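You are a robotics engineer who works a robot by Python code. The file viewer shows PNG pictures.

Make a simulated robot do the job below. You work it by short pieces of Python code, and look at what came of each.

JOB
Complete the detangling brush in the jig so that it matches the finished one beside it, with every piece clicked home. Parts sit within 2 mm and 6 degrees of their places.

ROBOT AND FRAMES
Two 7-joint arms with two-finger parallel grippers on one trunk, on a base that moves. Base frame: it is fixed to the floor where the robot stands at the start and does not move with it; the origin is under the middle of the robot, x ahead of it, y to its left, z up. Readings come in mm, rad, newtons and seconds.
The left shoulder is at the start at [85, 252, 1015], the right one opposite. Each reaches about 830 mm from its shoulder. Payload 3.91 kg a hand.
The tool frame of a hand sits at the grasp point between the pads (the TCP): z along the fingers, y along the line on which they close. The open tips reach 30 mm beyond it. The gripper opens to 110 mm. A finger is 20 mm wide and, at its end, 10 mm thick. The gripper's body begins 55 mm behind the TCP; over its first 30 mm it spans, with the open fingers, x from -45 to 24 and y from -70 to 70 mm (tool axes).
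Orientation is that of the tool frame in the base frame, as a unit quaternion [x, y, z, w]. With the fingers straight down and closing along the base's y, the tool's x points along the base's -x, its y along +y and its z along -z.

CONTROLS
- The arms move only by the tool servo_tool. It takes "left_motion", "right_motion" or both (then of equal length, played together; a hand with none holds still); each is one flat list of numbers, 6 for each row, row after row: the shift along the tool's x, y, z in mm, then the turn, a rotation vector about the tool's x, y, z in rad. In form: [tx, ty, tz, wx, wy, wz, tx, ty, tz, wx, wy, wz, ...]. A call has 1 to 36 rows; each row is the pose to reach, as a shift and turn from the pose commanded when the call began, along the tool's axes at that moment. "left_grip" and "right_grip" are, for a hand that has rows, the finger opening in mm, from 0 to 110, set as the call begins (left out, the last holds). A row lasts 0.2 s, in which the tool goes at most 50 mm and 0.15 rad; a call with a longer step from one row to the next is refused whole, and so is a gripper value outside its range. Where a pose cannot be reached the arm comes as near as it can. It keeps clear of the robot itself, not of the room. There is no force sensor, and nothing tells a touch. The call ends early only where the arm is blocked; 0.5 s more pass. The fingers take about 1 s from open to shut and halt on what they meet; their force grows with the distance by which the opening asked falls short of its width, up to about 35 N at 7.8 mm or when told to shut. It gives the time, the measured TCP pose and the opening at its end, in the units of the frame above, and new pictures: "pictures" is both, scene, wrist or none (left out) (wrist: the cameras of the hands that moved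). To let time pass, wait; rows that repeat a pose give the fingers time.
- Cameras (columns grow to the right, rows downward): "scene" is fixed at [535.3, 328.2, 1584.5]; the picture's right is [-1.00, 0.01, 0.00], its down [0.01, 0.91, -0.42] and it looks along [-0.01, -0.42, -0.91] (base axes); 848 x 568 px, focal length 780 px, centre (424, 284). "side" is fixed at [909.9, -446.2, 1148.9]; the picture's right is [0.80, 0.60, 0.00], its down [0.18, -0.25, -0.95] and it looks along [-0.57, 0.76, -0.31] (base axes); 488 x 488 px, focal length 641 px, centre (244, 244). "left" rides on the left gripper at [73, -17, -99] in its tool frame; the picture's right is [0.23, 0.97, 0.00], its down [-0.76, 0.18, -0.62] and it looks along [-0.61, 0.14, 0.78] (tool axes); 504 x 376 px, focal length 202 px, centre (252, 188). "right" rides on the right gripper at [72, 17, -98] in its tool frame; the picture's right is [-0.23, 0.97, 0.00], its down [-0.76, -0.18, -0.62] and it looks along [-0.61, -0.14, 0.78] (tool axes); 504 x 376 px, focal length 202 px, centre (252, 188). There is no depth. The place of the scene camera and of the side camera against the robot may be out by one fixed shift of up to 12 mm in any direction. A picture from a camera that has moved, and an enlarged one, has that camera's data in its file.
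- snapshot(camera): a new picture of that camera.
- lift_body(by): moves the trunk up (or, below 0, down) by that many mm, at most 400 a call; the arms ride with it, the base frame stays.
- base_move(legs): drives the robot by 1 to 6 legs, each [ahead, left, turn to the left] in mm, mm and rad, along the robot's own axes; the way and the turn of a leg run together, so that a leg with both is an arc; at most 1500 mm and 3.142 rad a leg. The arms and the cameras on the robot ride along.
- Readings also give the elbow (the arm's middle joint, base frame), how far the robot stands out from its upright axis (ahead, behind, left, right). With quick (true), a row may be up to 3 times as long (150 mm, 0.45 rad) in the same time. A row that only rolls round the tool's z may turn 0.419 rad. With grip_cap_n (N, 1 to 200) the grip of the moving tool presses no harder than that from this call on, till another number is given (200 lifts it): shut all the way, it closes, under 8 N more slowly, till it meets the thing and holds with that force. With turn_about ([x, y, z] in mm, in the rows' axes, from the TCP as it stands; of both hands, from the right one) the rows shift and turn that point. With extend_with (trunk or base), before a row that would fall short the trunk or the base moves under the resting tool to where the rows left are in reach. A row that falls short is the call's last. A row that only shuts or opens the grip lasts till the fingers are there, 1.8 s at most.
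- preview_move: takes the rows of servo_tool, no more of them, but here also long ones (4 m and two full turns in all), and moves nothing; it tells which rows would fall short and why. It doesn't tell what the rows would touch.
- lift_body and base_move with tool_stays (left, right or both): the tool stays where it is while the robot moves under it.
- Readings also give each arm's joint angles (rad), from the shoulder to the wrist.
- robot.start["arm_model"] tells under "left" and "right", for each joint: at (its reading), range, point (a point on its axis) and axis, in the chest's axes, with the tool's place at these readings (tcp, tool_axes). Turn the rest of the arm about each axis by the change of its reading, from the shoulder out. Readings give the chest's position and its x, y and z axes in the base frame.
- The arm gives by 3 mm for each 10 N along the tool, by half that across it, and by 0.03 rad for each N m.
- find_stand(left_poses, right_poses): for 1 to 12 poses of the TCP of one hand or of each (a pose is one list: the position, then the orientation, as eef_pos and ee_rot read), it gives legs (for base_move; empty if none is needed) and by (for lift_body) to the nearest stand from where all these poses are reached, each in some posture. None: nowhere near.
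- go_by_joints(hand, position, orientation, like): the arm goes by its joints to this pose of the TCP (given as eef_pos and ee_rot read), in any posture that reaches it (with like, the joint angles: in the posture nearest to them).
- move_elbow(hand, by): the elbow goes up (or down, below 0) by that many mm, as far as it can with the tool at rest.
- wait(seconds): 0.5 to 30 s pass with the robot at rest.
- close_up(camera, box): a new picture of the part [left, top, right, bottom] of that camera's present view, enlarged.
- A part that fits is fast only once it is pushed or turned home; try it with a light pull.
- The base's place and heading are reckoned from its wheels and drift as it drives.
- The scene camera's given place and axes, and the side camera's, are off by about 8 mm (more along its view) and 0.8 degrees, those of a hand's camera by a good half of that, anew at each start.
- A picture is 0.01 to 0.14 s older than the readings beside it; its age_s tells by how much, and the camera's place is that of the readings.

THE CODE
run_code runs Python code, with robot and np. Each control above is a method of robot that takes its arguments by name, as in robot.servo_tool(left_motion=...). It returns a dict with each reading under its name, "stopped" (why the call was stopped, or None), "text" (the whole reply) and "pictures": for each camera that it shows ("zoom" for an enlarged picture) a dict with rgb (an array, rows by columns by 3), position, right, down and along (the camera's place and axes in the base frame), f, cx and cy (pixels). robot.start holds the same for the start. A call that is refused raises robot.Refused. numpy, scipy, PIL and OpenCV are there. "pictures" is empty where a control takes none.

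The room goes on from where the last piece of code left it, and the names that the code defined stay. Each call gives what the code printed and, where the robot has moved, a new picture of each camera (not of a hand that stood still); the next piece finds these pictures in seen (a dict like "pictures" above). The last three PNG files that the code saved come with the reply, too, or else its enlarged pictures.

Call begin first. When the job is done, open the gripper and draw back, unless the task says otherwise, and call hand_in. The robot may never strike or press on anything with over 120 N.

Request:
begin()

```text
The code runs in /workdir/runs/start0.
time_s: 0.0
left_eef_pos: [376.4, 210.4, 1072.5]
left_ee_rot: [0.0, 1.0, -0.002, -0.001]
left_finger_gap: 110.0
left_joint angles: [2.552, 0.812, -1.168, 2.044, -0.984, 2.011, -1.721]
left_elbow: [313.1, 474.3, 1116.1]
right_eef_pos: [422.6, -91.5, 1072.4]
right_ee_rot: [0.0, 1.0, 0.0, 0.0]
right_finger_gap: 109.9
right_joint angles: [2.482, 0.421, -1.157, 1.789, -1.147, 2.011, -1.618]
right_elbow: [382.8, -362.0, 1118.0]
trunk travel left (down, up): [-275.0, 239.0]
robot x, y, heading: [0.2, -0.2, 0.0]
stands out: [477.0, 319.0, 548.0, 433.0]
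chest position: [69.6, -0.1, 1025.8]
chest axes: [[0.82, 0.0, -0.5723], [0.0, 1.0, 0.0], [0.5723, 0.0, 0.82]]
at 0 s; pictures: scene, right, left, side
```

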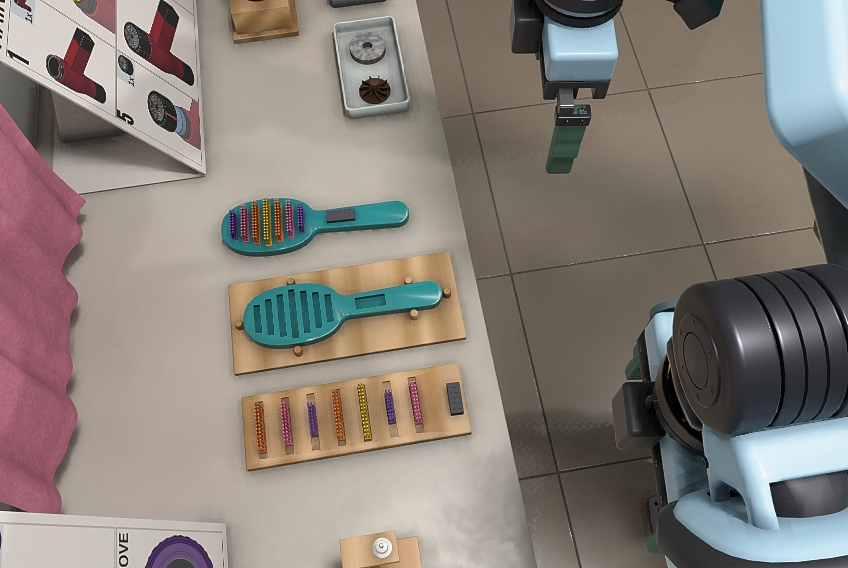

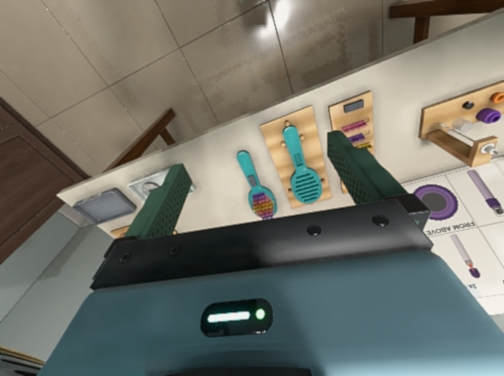

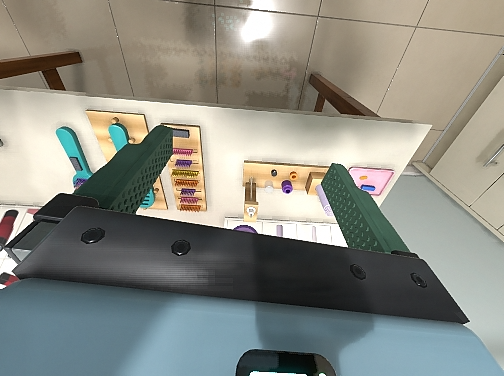

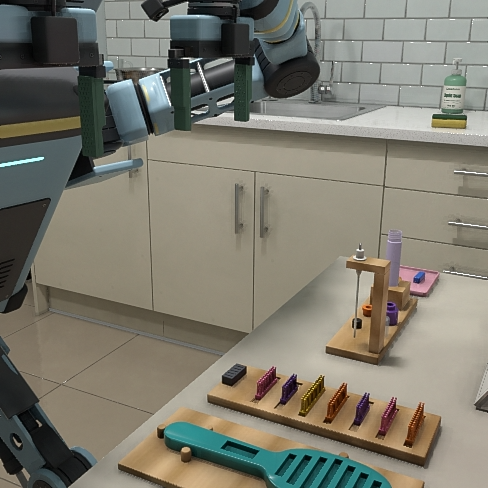

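```python
from PIL import Image
import pickle
print(robot.start.keys())
print(robot.start["arm_model"])
z1=robot.close_up(camera="scene", box=[210,180,420,280])
z2=robot.close_up(camera="scene", box=[220,250,470,380])
z3=robot.close_up(camera="scene", box=[230,355,480,480])
for i,z in enumerate([z1,z2,z3]):
    p=z["pictures"]["zoom"]; print(p["rgb"].shape, {k:v for k,v in p.items() if k!="rgb"})
    Image.fromarray(p["rgb"]).save(f"z{i}.png")
```

```text
dict_keys(['stopped', 'text', 'time_s', 'left_eef_pos', 'left_ee_rot', 'left_finger_gap', 'left_joint angles', 'left_elbow', 'right_eef_pos', 'right_ee_rot', 'right_finger_gap', 'right_joint angles', 'right_elbow', 'trunk travel left (down, up)', 'robot x, y, heading', 'stands out', 'chest position', 'chest axes', 'pictures', 'arm_model'])
{'left': {'at': [2.55219, 0.81245, -1.16832, 2.04396, -0.98471, 2.00992, -1.72055], 'range': [[-1.15192, 2.96706], [-0.40143, 2.56563], [-2.56563, 2.56563], [0.03491, 2.51327], [-2.86234, 2.86234], [-2.00713, 2.00713], [-3.00197, 3.00197]], 'point': [[20.0, 182.0, 0.0], [20.0, 252.0, 0.0], [58.2, 324.5, 57.1], [148.6, 474.6, 213.5], [146.3, 397.5, 281.3], [118.4, 210.7, 370.6], [149.8, 210.6, 325.5]], 'axis': [[0.0, -1.0, 0.0], [-0.8313, 0.0, 0.5558], [-0.3823, -0.7259, -0.5717], [0.9229, -0.2694, -0.275], [0.1336, 0.8941, -0.4275], [0.8113, 0.149, 0.5653], [-0.5719, 0.0021, 0.8203]], 'slides': [False, False, False, False, False, False, False], 'tcp': [227.1, 210.3, 214.8], 'tool_axes': [[-0.8203, 0.0002, -0.5719], [0.0013, 1.0, -0.0016], [0.5719, -0.0021, -0.8203]]}, 'right': {'at': [2.48133, 0.42028, -1.15663, 1.78896, -1.14738, 2.00992, -1.61722], 'range': [[-1.15192, 2.96706], [-0.40143, 2.56563], [-2.56563, 2.56563], [0.03491, 2.51327], [-2.86234, 2.86234], [-2.00713, 2.00713],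 [-3.00197, 3.00197]], 'point': [[20.0, -182.0, 0.0], [20.0, -252.0, 0.0], [75.9, -292.7, 72.0], [203.7, -362.7, 256.2], [199.1, -280.3, 317.5], [155.7, -91.4, 395.4], [187.1, -91.4, 350.3]], 'axis': [[0.0, -1.0, 0.0], [0.7899, 0.0, -0.6133], [0.5599, -0.408, 0.7211], [-0.8238, -0.3674, 0.4318], [-0.2078, 0.9043, 0.3728], [-0.8194, 0.0472, -0.5713], [0.5719, -0.0005, -0.8203]], 'slides': [False, False, False, False, False, False, False], 'tcp': [264.3, -91.5, 239.6], 'tool_axes': [[-0.8203, 0.0007, -0.5719], [0.0009, 1.0, 0.0], [0.5719, -0.0005, -0.8203]]}}
(568, 848, 3) {'position': array([ 535.3,  328.2, 1584.5]), 'right': array([-0.9999,  0.014 ,  0.    ]), 'down': array([ 0.0127,  0.9061, -0.4229]), 'along': array([-0.0059, -0.4229, -0.9062]), 'f': 3150.9, 'cx': 864.2, 'cy': 502.1, 'age_s': 0.036}
(568, 848, 3) {'position': array([ 535.3,  328.2, 1584.5]), 'right': array([-0.9999,  0.014 ,  0.    ]), 'down': array([ 0.0127,  0.9061, -0.4229]), 'along': array([-0.0059, -0.4229, -0.9062]), 'f': 2646.7, 'cx': 692.0, 'cy': 178.8, 'age_s': 0.036}
(568, 848, 3) {'position': array([ 535.3,  328.2, 1584.5]), 'right': array([-0.9999,  0.014 ,  0.    ]), 'down': array([ 0.0127,  0.9061, -0.4229]), 'along': array([-0.0059, -0.4229, -0.9062]), 'f': 2646.7, 'cx': 658.0, 'cy': -168.8, 'age_s': 0.036}
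at 0 s; pictures: z0.png, z1.png, z2.png
```

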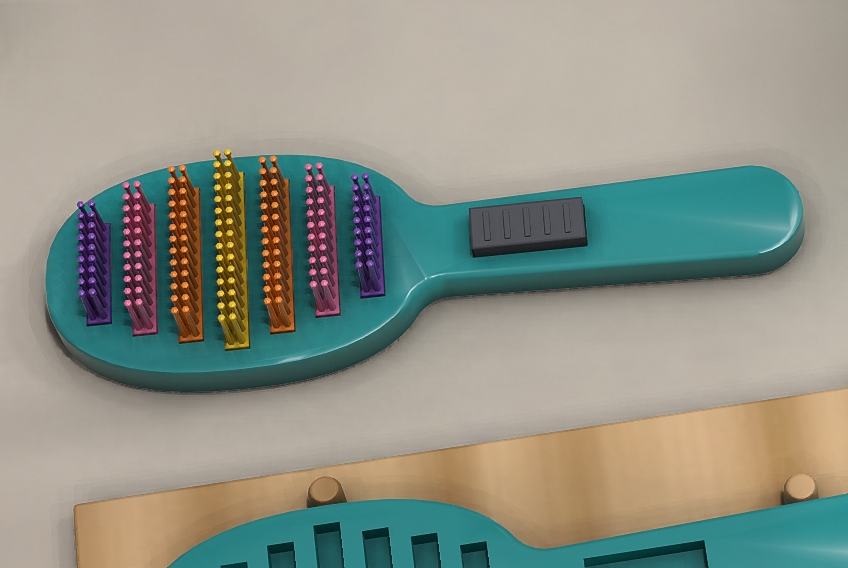

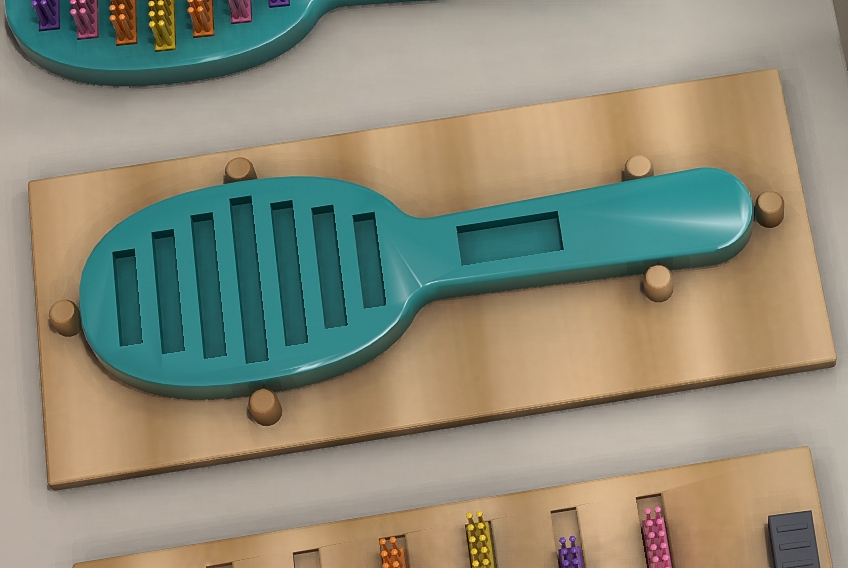

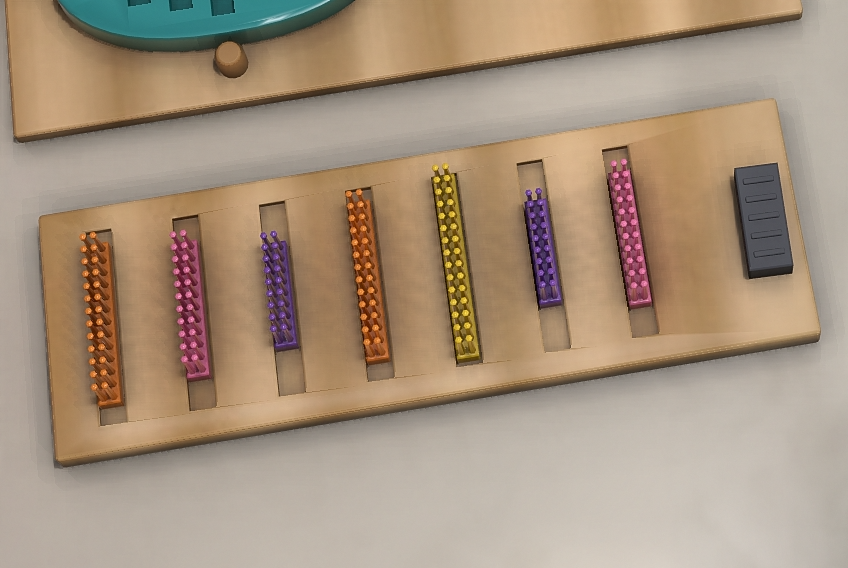

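```python
Z={}
Z['s1']=robot.close_up(camera="side", box=[200,340,330,470])["pictures"]["zoom"]
Z['s2']=robot.close_up(camera="side", box=[315,358,445,488])["pictures"]["zoom"]
Z['s3']=robot.close_up(camera="side", box=[110,368,290,488])["pictures"]["zoom"]
for k in ['s1','s2','s3']:
    p=Z[k]; print(p["rgb"].shape, {k:v for k,v in p.items() if k!="rgb"})
    Image.fromarray(p["rgb"]).resize((976,976),Image.LANCZOS).save(f"{k}.png")
Z['z0']=z1["pictures"]["zoom"];Z['z1']=z2["pictures"]["zoom"];Z['z2']=z3["pictures"]["zoom"]
for k,p in robot.start['pictures'].items(): print(k,{k:v for k,v in p.items() if k!="rgb"})
```

```text
(488, 488, 3) {'position': array([ 909.9, -446.2, 1148.9]), 'right': array([0.8034, 0.5954, 0.    ]), 'down': array([ 0.1846, -0.2492, -0.9507]), 'along': array([-0.5661,  0.7638, -0.3101]), 'f': 2407.2, 'cx': 165.2, 'cy': -360.4, 'age_s': 0.029}
(488, 488, 3) {'position': array([ 909.9, -446.2, 1148.9]), 'right': array([0.8034, 0.5954, 0.    ]), 'down': array([ 0.1846, -0.2492, -0.9507]), 'along': array([-0.5661,  0.7638, -0.3101]), 'f': 2407.2, 'cx': -266.5, 'cy': -427.9, 'age_s': 0.029}
(488, 488, 3) {'position': array([ 909.9, -446.2, 1148.9]), 'right': array([0.8034, 0.5954, 0.    ]), 'down': array([ 0.1846, -0.2492, -0.9507]), 'along': array([-0.5661,  0.7638, -0.3101]), 'f': 1738.6, 'cx': 363.3, 'cy': -173.5, 'age_s': 0.029}
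scene {'position': array([ 535.3,  328.2, 1584.5]), 'right': array([-0.9999,  0.014 ,  0.    ]), 'down': array([ 0.0127,  0.9061, -0.4229]), 'along': array([-0.0059, -0.4229, -0.9062]), 'f': 780.3, 'cx': 424.0, 'cy': 284.0, 'age_s': 0.036}
right {'position': array([ 350.4,  -74.1, 1170.2]), 'right': array([ 0.2289,  0.9735, -0.0016]), 'down': array([ 0.7612, -0.178 ,  0.6236]), 'along': array([ 0.6068, -0.144 , -0.7817]), 'f': 201.5, 'cx': 252.0, 'cy': 188.0, 'age_s': 0.05}
left {'position': array([ 303.8,  192.8, 1172. ]), 'right': array([-0.2263,  0.9741, -0.0023]), 'down': array([0.7624, 0.1787, 0.6219]), 'along': array([ 0.6062,  0.139 , -0.7831]), 'f': 201.5, 'cx': 252.0, 'cy': 188.0, 'age_s': 0.028}
side {'position': array([ 909.9, -446.2, 1148.9]), 'right': array([0.8034, 0.5954, 0.    ]), 'down': array([ 0.1846, -0.2492, -0.9507]), 'along': array([-0.5661,  0.7638, -0.3101]), 'f': 641.3, 'cx': 244.0, 'cy': 244.0, 'age_s': 0.029}
at 0 s; pictures: s1.png, s2.png, s3.png
```

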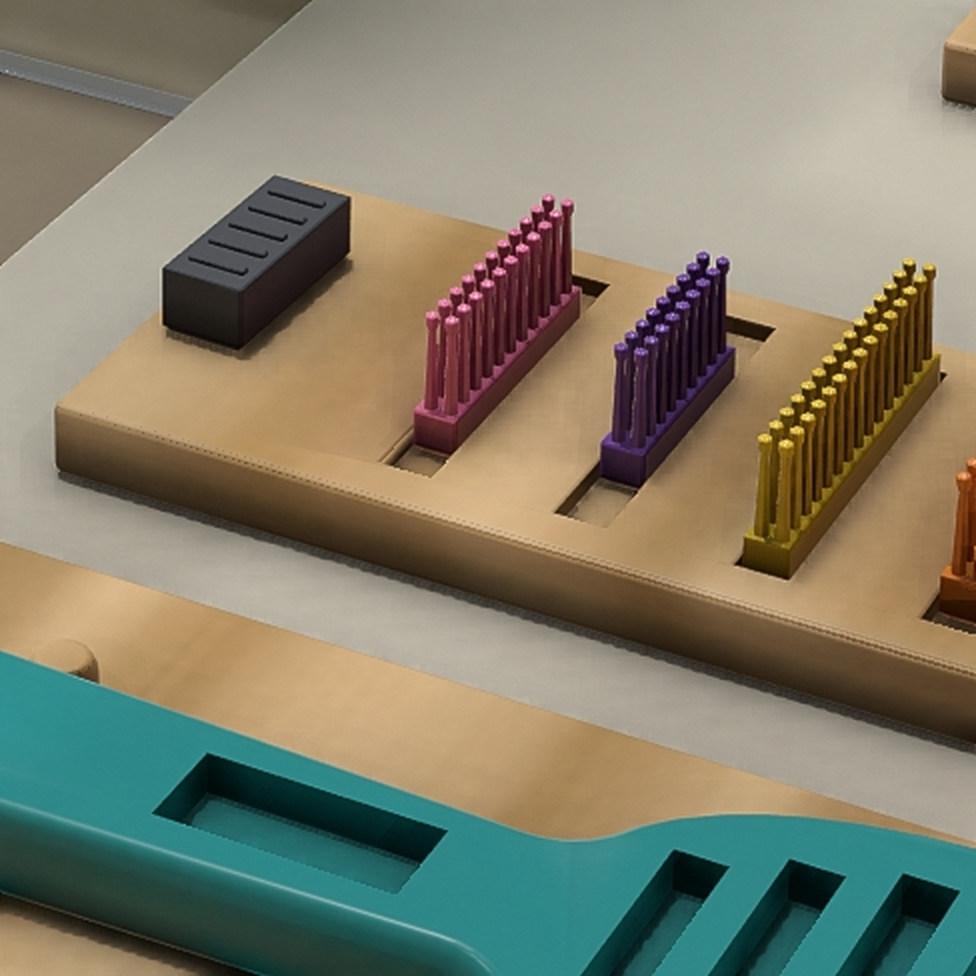

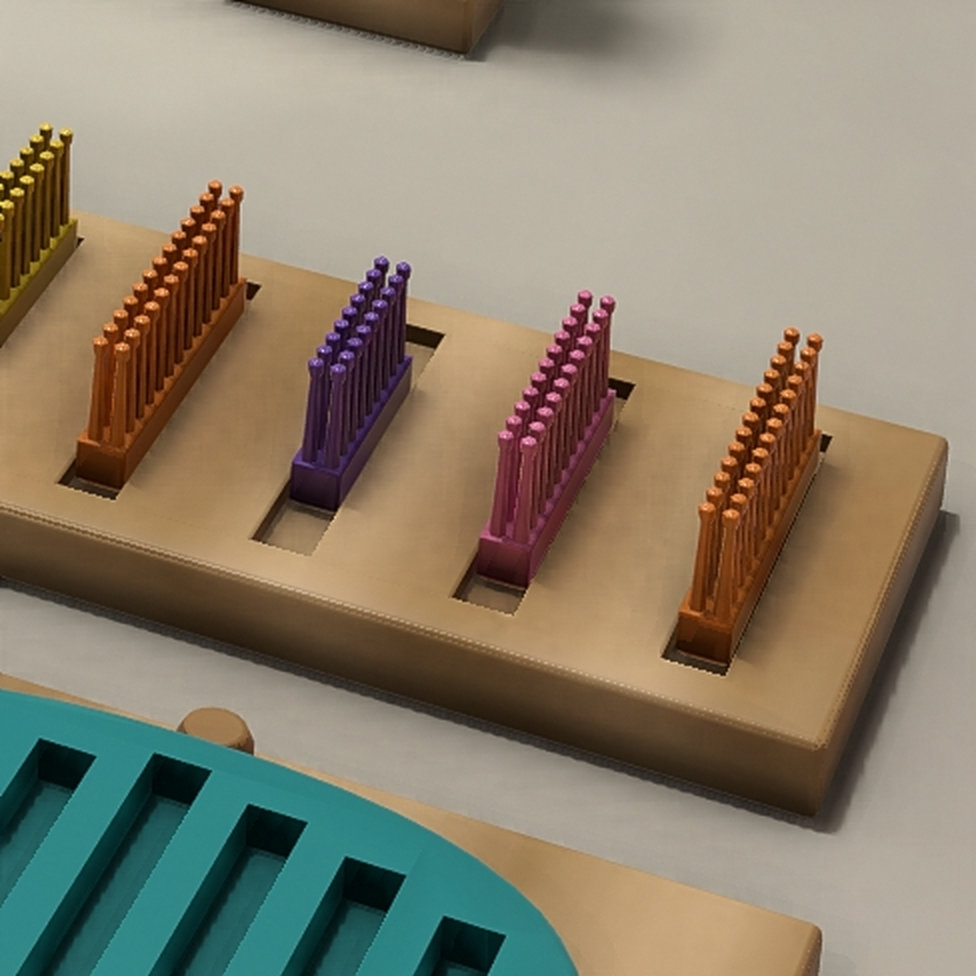

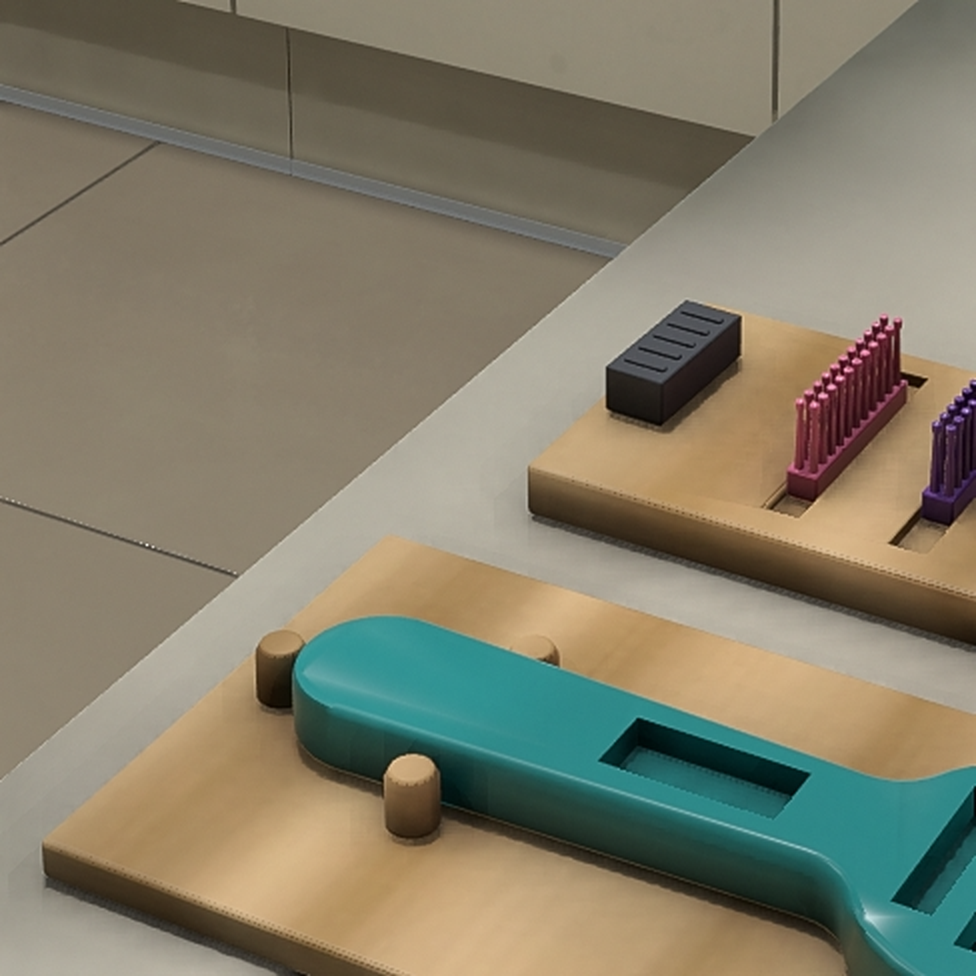

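```python
from scipy.spatial.transform import Rotation as Rot
from scipy.optimize import least_squares
import cv2
np.set_printoptions(precision=2,suppress=True,linewidth=160)
def ray(p,u,v):
    d=p['along']+p['right']*(u-p['cx'])/p['f']+p['down']*(v-p['cy'])/p['f']
    return np.array(p['position'],float),d/np.linalg.norm(d)
def proj(p,X):
    d=np.asarray(X,float)-p['position']; z=d@p['along']
    return np.stack([p['cx']+p['f']*(d@p['right'])/z,p['cy']+p['f']*(d@p['down'])/z],-1)
def tri(obs):
    A=np.zeros((3,3));b=np.zeros(3);rs=[]
    for p,u,v in obs:
        o,d=ray(p,u,v);M=np.eye(3)-np.outer(d,d);A+=M;b+=M@o;rs.append((o,M))
    X=np.linalg.solve(A,b)
    return X,[round(float(np.linalg.norm(M@(X-o))),2) for o,M in rs]
def onz(p,u,v,z):
    o,d=ray(p,u,v);return o+d*(z-o[2])/d[2]
pairs=[('z2',777,163,'s1',163,268),('z2',735,168,'s1',243,289),('z2',749,265,'s1',350,196),('z2',793,260,'s1',275,176),
('z2',775,99,'s1',57,405),('z2',39,216,'s2',822,748),('z2',55,458,'s2',947,437),
('z1',559,211,'s1',153,815),('z1',457,226,'s1',402,893),('z1',462,265,'s1',447,830),('z1',564,249,'s1',208,754),
('z1',386,305,'s1',675,850),('z1',364,308,'s1',728,866),('z1',268,360,'s2',155,754),('z1',246,363,'s2',210,770),('z1',778,70,'s3',42,845),('z1',836,360,'s3',390,535)]
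for a,u,v,b,u2,v2 in pairs:
    print(a,u,v,tri([(Z[a],u,v),(Z[b],u2/2,v2/2)]))
```

```text
z2 777 163 (array([494.85,  67.95, 773.14]), [1.45, 1.45])
z2 735 168 (array([508.64,  69.71, 773.45]), [1.81, 1.81])
z2 749 265 (array([505.24, 101.75, 774.15]), [1.96, 1.96])
z2 793 260 (array([491.38, 100.29, 773.87]), [1.99, 1.99])
z2 775 99 (array([494.3 ,  42.4 , 761.33]), [1.61, 1.61])
z2 39 216 (array([734.22,  78.47, 759.99]), [3.3, 3.3])
z2 55 458 (array([722.27, 156.1 , 760.79]), [3.02, 3.02])
z1 559 211 (array([576.89, -38.77, 770.97]), [2.24, 2.24])
z1 457 226 (array([611.62, -33.34, 771.35]), [2.78, 2.78])
z1 462 265 (array([609.21, -19.37, 771.3 ]), [2.29, 2.29])
z1 564 249 (array([575.01, -24.7 , 771.34]), [2.12, 2.12])
z1 386 305 (array([634.36,  -5.38, 771.01]), [2.53, 2.53])
z1 364 308 (array([641.61,  -4.36, 771.18]), [2.53, 2.53])
z1 268 360 (array([672.81,  13.52, 770.84]), [2.81, 2.81])
z1 246 363 (array([679.97,  14.53, 771.03]), [2.82, 2.82])
z1 778 70 (array([499.95, -99.6 , 755.71]), [1.19, 1.19])
z1 836 360 (array([483.92,  10.49, 757.06]), [1.46, 1.46])
at 0 s; pictures: none, as the robot has not moved
```

```python
S=dict(robot.start)
print(repr(S['right_eef_pos']),repr(S['right_ee_rot']))
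def upd(r):
    global S
    for k,v in r.items():
        if k not in('pictures',): S[k]=v
    if r.get('stopped'): print('STOPPED:',r['stopped'])
    return r
def pose(h='right'):
    return np.array(S[h+'_eef_pos'],float),Rot.from_quat(S[h+'_ee_rot'])
RD=Rot.from_quat([0,1,0,0])
def down(yaw_deg,tilt_y=0,tilt_x=0):
    return Rot.from_euler('z',yaw_deg,degrees=True)*RD*Rot.from_euler('yx',[tilt_y,tilt_x],degrees=True)
def rows_to(p,R,h='right',step=25,astep=0.1,nmin=1):
    p0,R0=pose(h)
    d=R0.inv().apply(np.asarray(p,float)-p0); w=(R0.inv()*R).as_rotvec()
    n=int(max(nmin,np.ceil(np.linalg.norm(d)/step),np.ceil(np.linalg.norm(w)/astep)))
    n=min(n,36)
    return [float(x) for i in range(1,n+1) for x in np.r_[d,w]*i/n]
def go(p,R=None,h='right',grip=None,step=25,astep=0.1,nmin=1,**kw):
    if R is None: R=pose(h)[1]
    a={h+'_motion':rows_to(p,R,h,step,astep,nmin)}
    if grip is not None: a[h+'_grip']=grip
    return upd(robot.servo_tool(**a,**kw))
def show(h='right'):
    p,R=pose(h); e=(R*RD.inv()).as_euler('zyx',degrees=True)
    print(h,p,'yaw,ry,rx',e,'gap',S[h+'_finger_gap'],'t',S['time_s'])
for p in ([700,0,810],[715,115,800],[500,85,800],[600,-30,900]):
    print(robot.preview_move(right_motion=rows_to(p,down(8.6),step=50))['text'])
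print(robot.preview_move(right_motion=rows_to([595,-30,810],down(98.6),step=50))['text'])
print(robot.preview_move(right_motion=rows_to([595,-30,810],down(-81.4),step=50))['text'])
```

```text
[422.6, -91.5, 1072.4] [0.0, 1.0, 0.0, 0.0]
right hand would fall short: row 8 (row 8: the arm is stretched; short by 31.0 mm and 0.017 rad; no clear posture reaches the last pose from here; it does with the base 100.0 mm ahead and 0.0 to the left; it does with the tool turned by [0.419, -0.314, 0.0] rad about the base axes; with extend_with the robot looks for a place from which the rows are in reach)
right hand would fall short: row 7, 8, 9 (row 7: the arm would meet the robot's body; short by 30.0 mm and 0.017 rad; no clear posture reaches the last pose from here; it does with the base 200.0 mm ahead and 0.0 to the left; with extend_with the robot looks for a place from which the rows are in reach)
every row is in reach
every row is in reach
right hand would fall short: row 12, 13, 14, 15, 16, 17, 18 (row 12: joint 7 at its end (1 is at the shoulder); short by 6.0 mm and 0.035 rad; another posture of the arm reaches the last pose; with extend_with the robot looks for a place from which the rows are in reach)
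every row is in reach
at 0 s; pictures: scene, side
```

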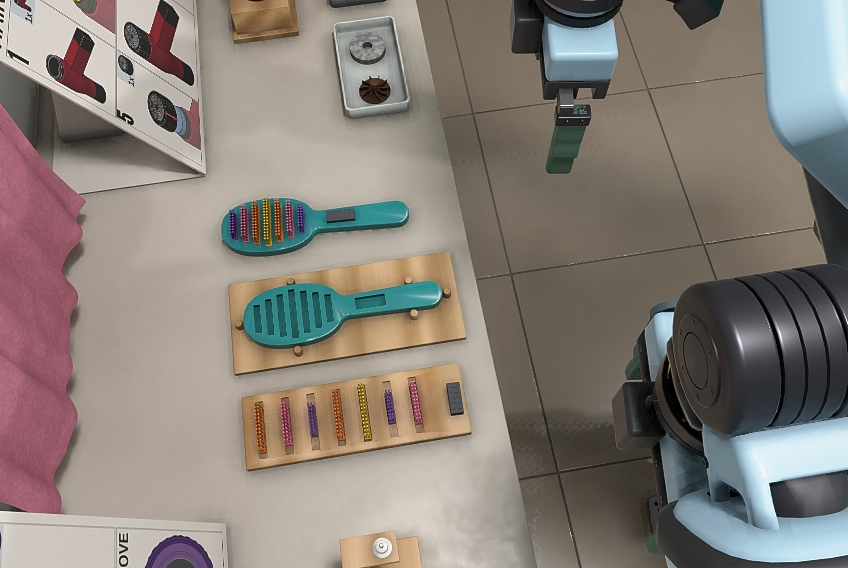

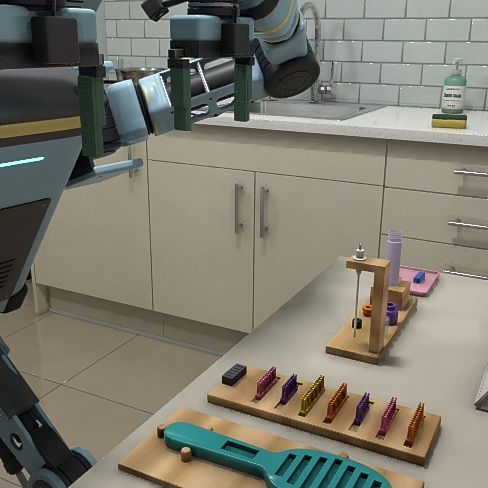

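```python
def P(p,R): return [float(x) for x in p]+[float(x) for x in R.as_quat()]
poses=[P([715,2,790],down(8.6)),P([715,115,780],down(8.6)),P([498,85,780],down(8.6)),P([595,-30,790],down(-81.4)),P([715,115,860],down(8.6)),P([720,0,860],down(8.6))]
for a in (dict(right_poses=poses),dict(left_poses=poses)):
    try:
        r=robot.find_stand(**a); print(r['text'])
    except Exception as e: print(e)
for p in ([715,0,790],[715,115,780],[500,85,780]):
    print(robot.preview_move(left_motion=rows_to(p,down(8.6),h='left',step=50))['text'])
```

```text
legs: [[225.0, 75.0, 0.0]]
by: 0.0
legs: [[150.0, -75.0, 0.0]]
by: 0.0
left hand would fall short: row 10 (row 10: the arm is stretched; short by 48.0 mm and 0.017 rad; no clear posture reaches the last pose from here; it does with the base 100.0 mm ahead and 0.0 to the left; it does with the tool turned by [-0.314, -0.419, 0.0] rad about the base axes; with extend_with the robot looks for a place from which the rows are in reach)
left hand would fall short: row 10 (row 10: the arm is stretched; short by 6.0 mm and 0.0 rad; the last pose is in reach with the trunk moved by -50.0 mm; with extend_with the robot looks for a place from which the rows are in reach)
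every row is in reach
at 0 s; pictures: scene, side
```

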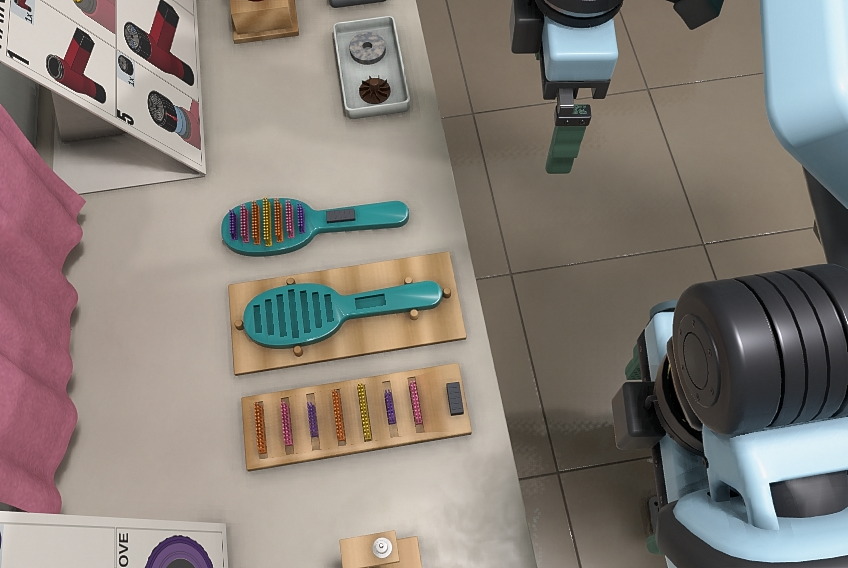

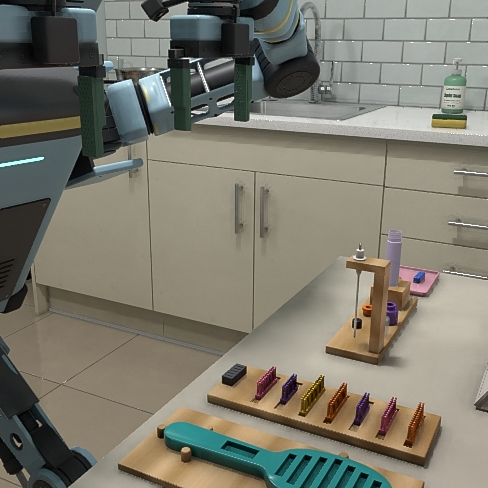

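```python
PL=robot.start['pictures']['left'];PR=robot.start['pictures']['right'];PS=robot.start['pictures']['scene']
print('edge',onz(PS,415,0,750),onz(PS,538,567,750))
for u,v in[(312,76),(325,95),(318,110),(78,55),(80,90),(0,68)]:
    print('L',u,v,onz(PL,u,v,0),onz(PL,u,v,60))
for u,v in[(170,112),(175,140),(110,168),(392,10),(420,40)]:
    print('R',u,v,onz(PR,u,v,0))
a=robot.close_up(camera='left',box=[0,0,504,200])["pictures"]["zoom"]
Image.fromarray(a['rgb']).resize((1008,752)).save('a.png')
a=robot.close_up(camera='side',box=[0,150,300,488])["pictures"]["zoom"]
Image.fromarray(a['rgb']).resize((976,976)).save('b.png')
```

```text
edge [ 536.42 -506.93  750.  ] [419.23 255.56 750.  ]
L 312 76 [423.18 534.95   0.  ] [417.07 517.43  60.  ]
L 325 95 [492.4  640.85   0.  ] [482.74 617.91  60.  ]
L 318 110 [574.85 637.64   0.  ] [560.97 614.86  60.  ]
L 78 55 [ 597.29 -613.82    0.  ] [ 582.26 -572.53   60.  ]
L 80 90 [ 767.34 -650.19    0.  ] [ 743.61 -607.03   60.  ]
L 0 68 [  747.08 -1014.92     0.  ] [ 724.39 -953.09   60.  ]
R 170 112 [ 611.27 -618.78    0.  ]
R 175 140 [ 775.87 -670.26    0.  ]
R 110 168 [  864.25 -1202.5      0.  ]
R 392 10 [432.36 530.98   0.  ]
R 420 40 [575.33 678.71   0.  ]
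at 0 s; pictures: a.png, b.png
```

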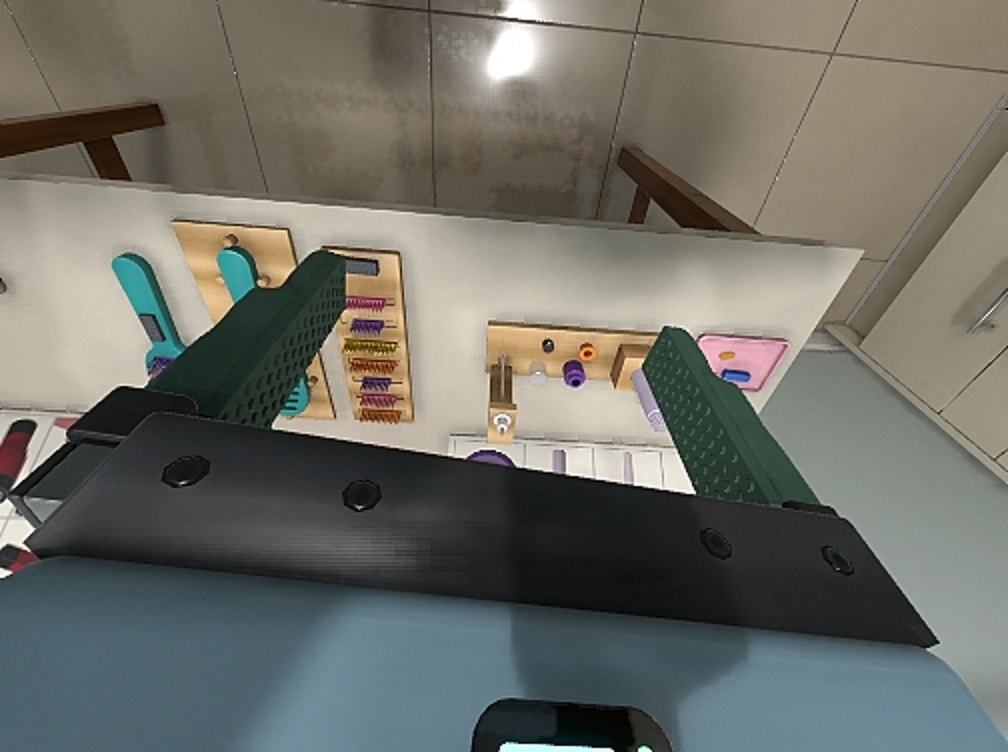

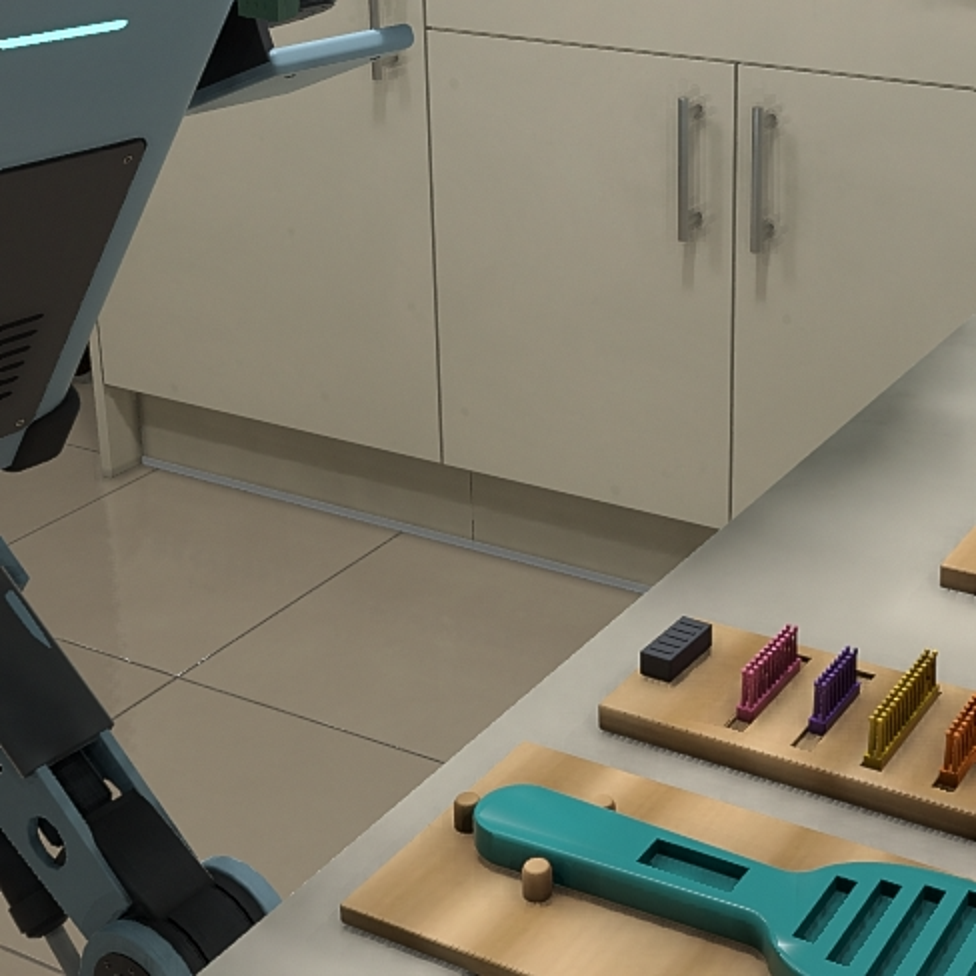

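```python
print(robot.preview_move(left_motion=rows_to([330,360,1072],down(0),h='left'))['text'])
r=go([330,360,1072],down(0),h='left'); show('left')
r=upd(robot.base_move(legs=[[200,85,0]])); print(r['text'])
```

```text
left hand would fall short: row 6, 7 (row 6: joint 1, 6 at its end (1 is at the shoulder); short by 5.0 mm and 0.0 rad; another posture of the arm reaches the last pose; with extend_with the robot looks for a place from which the rows are in reach)
left [ 340.7  332.7 1071.5] yaw,ry,rx [ 0.    0.23 -0.23] gap 110.0 t 1.7
time_s: 3.7
left_eef_pos: [537.2, 416.8, 1071.7]
left_ee_rot: [0.0, 1.0, -0.002, -0.001]
left_finger_gap: 110.0
left_joint angles: [2.943, 1.227, -1.566, 2.128, -0.923, 2.016, -2.087]
left_elbow: [385.9, 641.0, 1112.5]
right_eef_pos: [620.2, -8.7, 1072.1]
right_ee_rot: [0.0, 1.0, 0.0, 0.0]
right_finger_gap: 109.9
right_joint angles: [2.482, 0.421, -1.157, 1.789, -1.147, 2.011, -1.618]
right_elbow: [581.1, -278.6, 1123.4]
trunk travel left (down, up): [-275.0, 239.0]
robot x, y, heading: [192.0, 84.7, 0.002]
stands out: [477.0, 319.0, 623.0, 433.0]
chest position: [265.5, 84.0, 1026.4]
chest axes: [[0.8198, 0.0005, -0.5726], [-0.0007, 1.0, -0.0003], [0.5726, 0.0006, 0.8198]]
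at 4 s; pictures: scene, right, left, side
```

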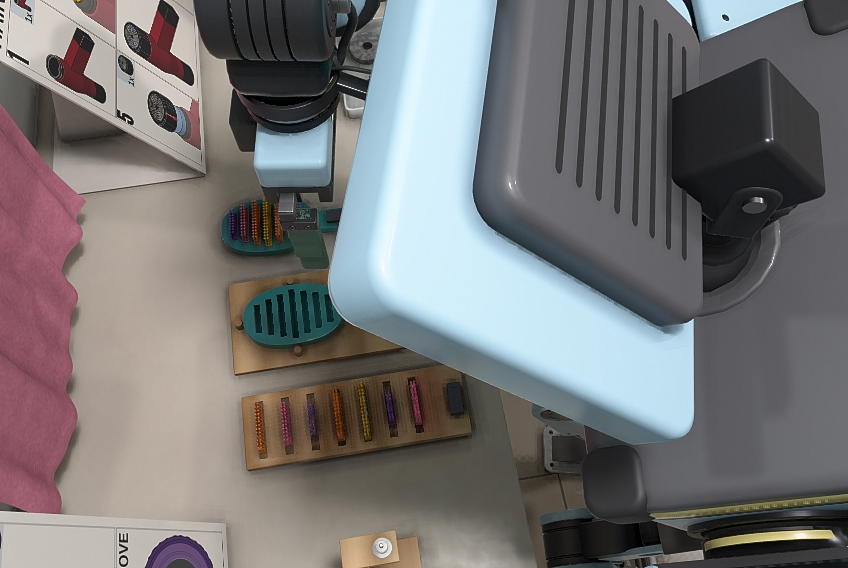

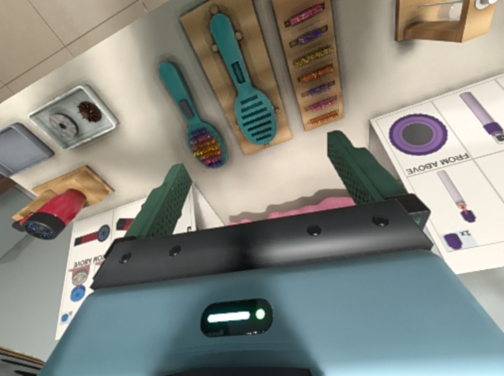

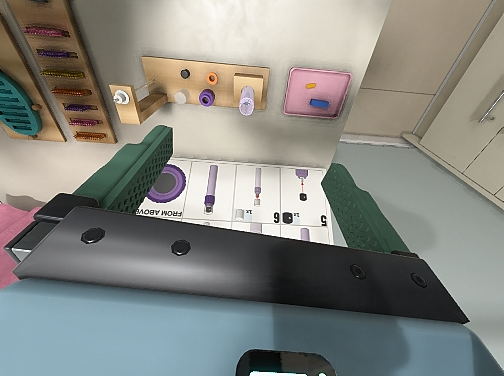

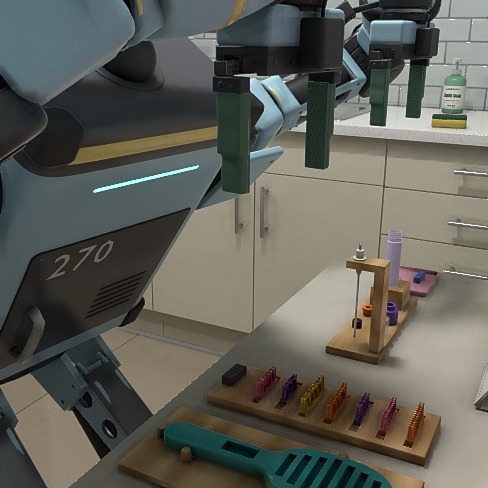

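```python
for p,y in (([720,0,790],8.6),([715,115,780],8.6),([498,85,780],8.6),([595,-30,790],-81.4),([540,95,780],8.6),([498,85,780],-81.4)):
    print(p,robot.preview_move(right_motion=rows_to(p,down(y),step=50))['text'])
r=go([660,0,880],down(8.6)); show()
print(r['text'])
```

```text
[720, 0, 790] every row is in reach
[715, 115, 780] every row is in reach
[498, 85, 780] every row is in reach
[595, -30, 790] every row is in reach
[540, 95, 780] every row is in reach
[498, 85, 780] every row is in reach
right [659.9   1.9 878. ] yaw,ry,rx [8.95 0.13 0.22] gap 109.9 t 5.8
time_s: 5.8
left_eef_pos: [537.2, 416.7, 1072.1]
left_ee_rot: [0.0, 1.0, -0.002, -0.001]
left_finger_gap: 110.0
left_joint angles: [2.937, 1.23, -1.569, 2.133, -0.927, 2.012, -2.089]
left_elbow: [382.0, 637.5, 1115.2]
right_eef_pos: [659.9, 1.9, 878.0]
right_ee_rot: [-0.078, 0.997, 0.002, -0.001]
right_finger_gap: 109.9
right_joint angles: [2.281, 0.492, -1.534, 1.918, -1.454, 1.618, -1.864]
right_elbow: [586.9, -298.6, 1048.3]
right joints allow a turn about the tool's z of: [4.887, -1.047]
trunk travel left (down, up): [-275.0, 239.0]
robot x, y, heading: [192.4, 84.8, 0.002]
stands out: [509.0, 319.0, 623.0, 442.0]
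chest position: [266.6, 84.0, 1028.9]
chest axes: [[0.821, 0.0006, -0.5709], [-0.0007, 1.0, 0.0], [0.5709, 0.0004, 0.821]]
at 6 s; pictures: scene, right, side
```

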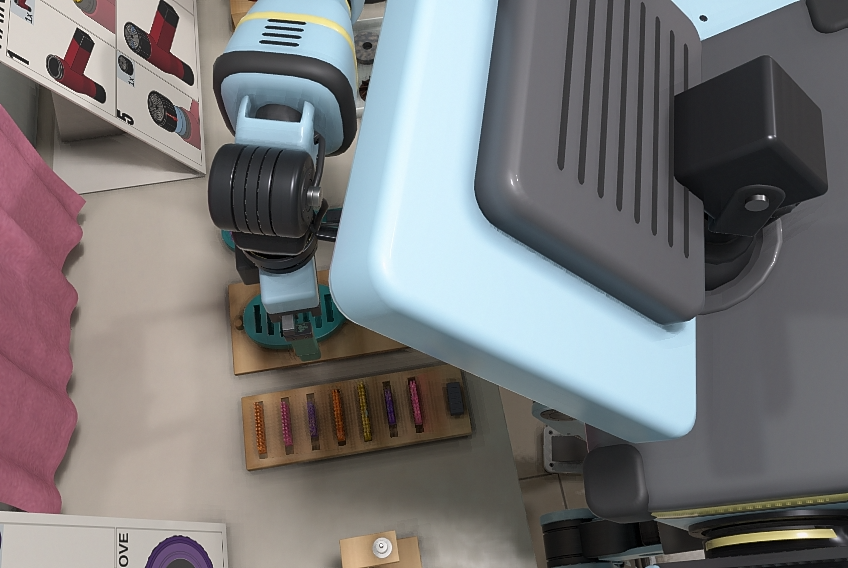

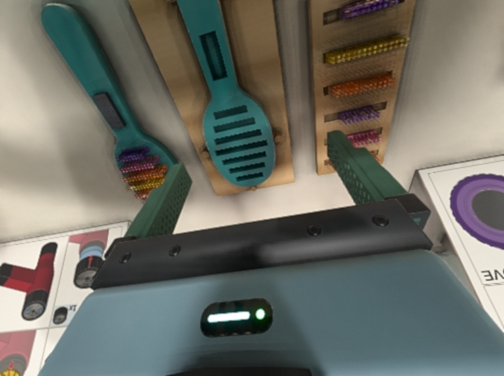

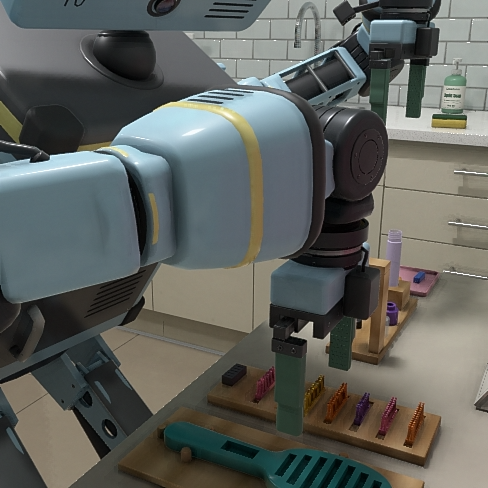

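```python
def zoom(cam,box):
    r=robot.close_up(camera=cam,box=[int(round(x)) for x in box]); p=dict(r['pictures']['zoom'])
    if cam in('right','left'):
        p['tp'],p['tR']=pose(cam)
    p['cam']=cam
    return p
def save(p,name,s=2,gamma=0.7):
    a=p['rgb'] if isinstance(p,dict) else p
    a=(255*(a/255.)**gamma).astype(np.uint8)
    Image.fromarray(a).resize((int(a.shape[1]*s),int(a.shape[0]*s)),Image.BICUBIC).save(name+'.png')
a=zoom('right',[175,95,301,189]); save(a,'a'); print({k:v for k,v in a.items() if k!='rgb'})
b=zoom('right',[200,110,284,173]); save(b,'b'); print({k:v for k,v in b.items() if k!='rgb'})
c=zoom('side',[240,358,370,488]); save(c,'c')
for i in range(3):
    upd(robot.wait(seconds=0.5)); print(S['right_eef_pos'],S['right_ee_rot'])
```

```text
{'position': array([585.1,   6.5, 976.7]), 'right': array([0.08, 1.  , 0.  ]), 'down': array([ 0.78, -0.06,  0.62]), 'along': array([ 0.62, -0.05, -0.78]), 'f': 806.1, 'cx': 308.0, 'cy': 372.0, 'age_s': 0.035, 'tp': array([659.9,   1.9, 878. ]), 'tR': Rotation.from_matrix(array([[-0.99, -0.16, -0.  ],
                            [-0.16,  0.99,  0.  ],
                            [ 0.  ,  0.  , -1.  ]])), 'cam': 'right'}
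{'position': array([585.1,   6.5, 976.7]), 'right': array([0.08, 1.  , 0.  ]), 'down': array([ 0.78, -0.06,  0.62]), 'along': array([ 0.62, -0.05, -0.78]), 'f': 1202.8, 'cx': 311.7, 'cy': 465.5, 'age_s': 0.035, 'tp': array([659.9,   1.9, 878. ]), 'tR': Rotation.from_matrix(array([[-0.99, -0.16, -0.  ],
                            [-0.16,  0.99,  0.  ],
                            [ 0.  ,  0.  , -1.  ]])), 'cam': 'right'}
[659.8, 2.0, 877.9] [-0.075, 0.997, 0.001, -0.001]
[659.8, 2.1, 878.1] [-0.075, 0.997, 0.001, -0.001]
[659.8, 2.1, 878.1] [-0.075, 0.997, 0.001, -0.001]
at 7 s; pictures: scene, side, a.png, b.png, c.png
```

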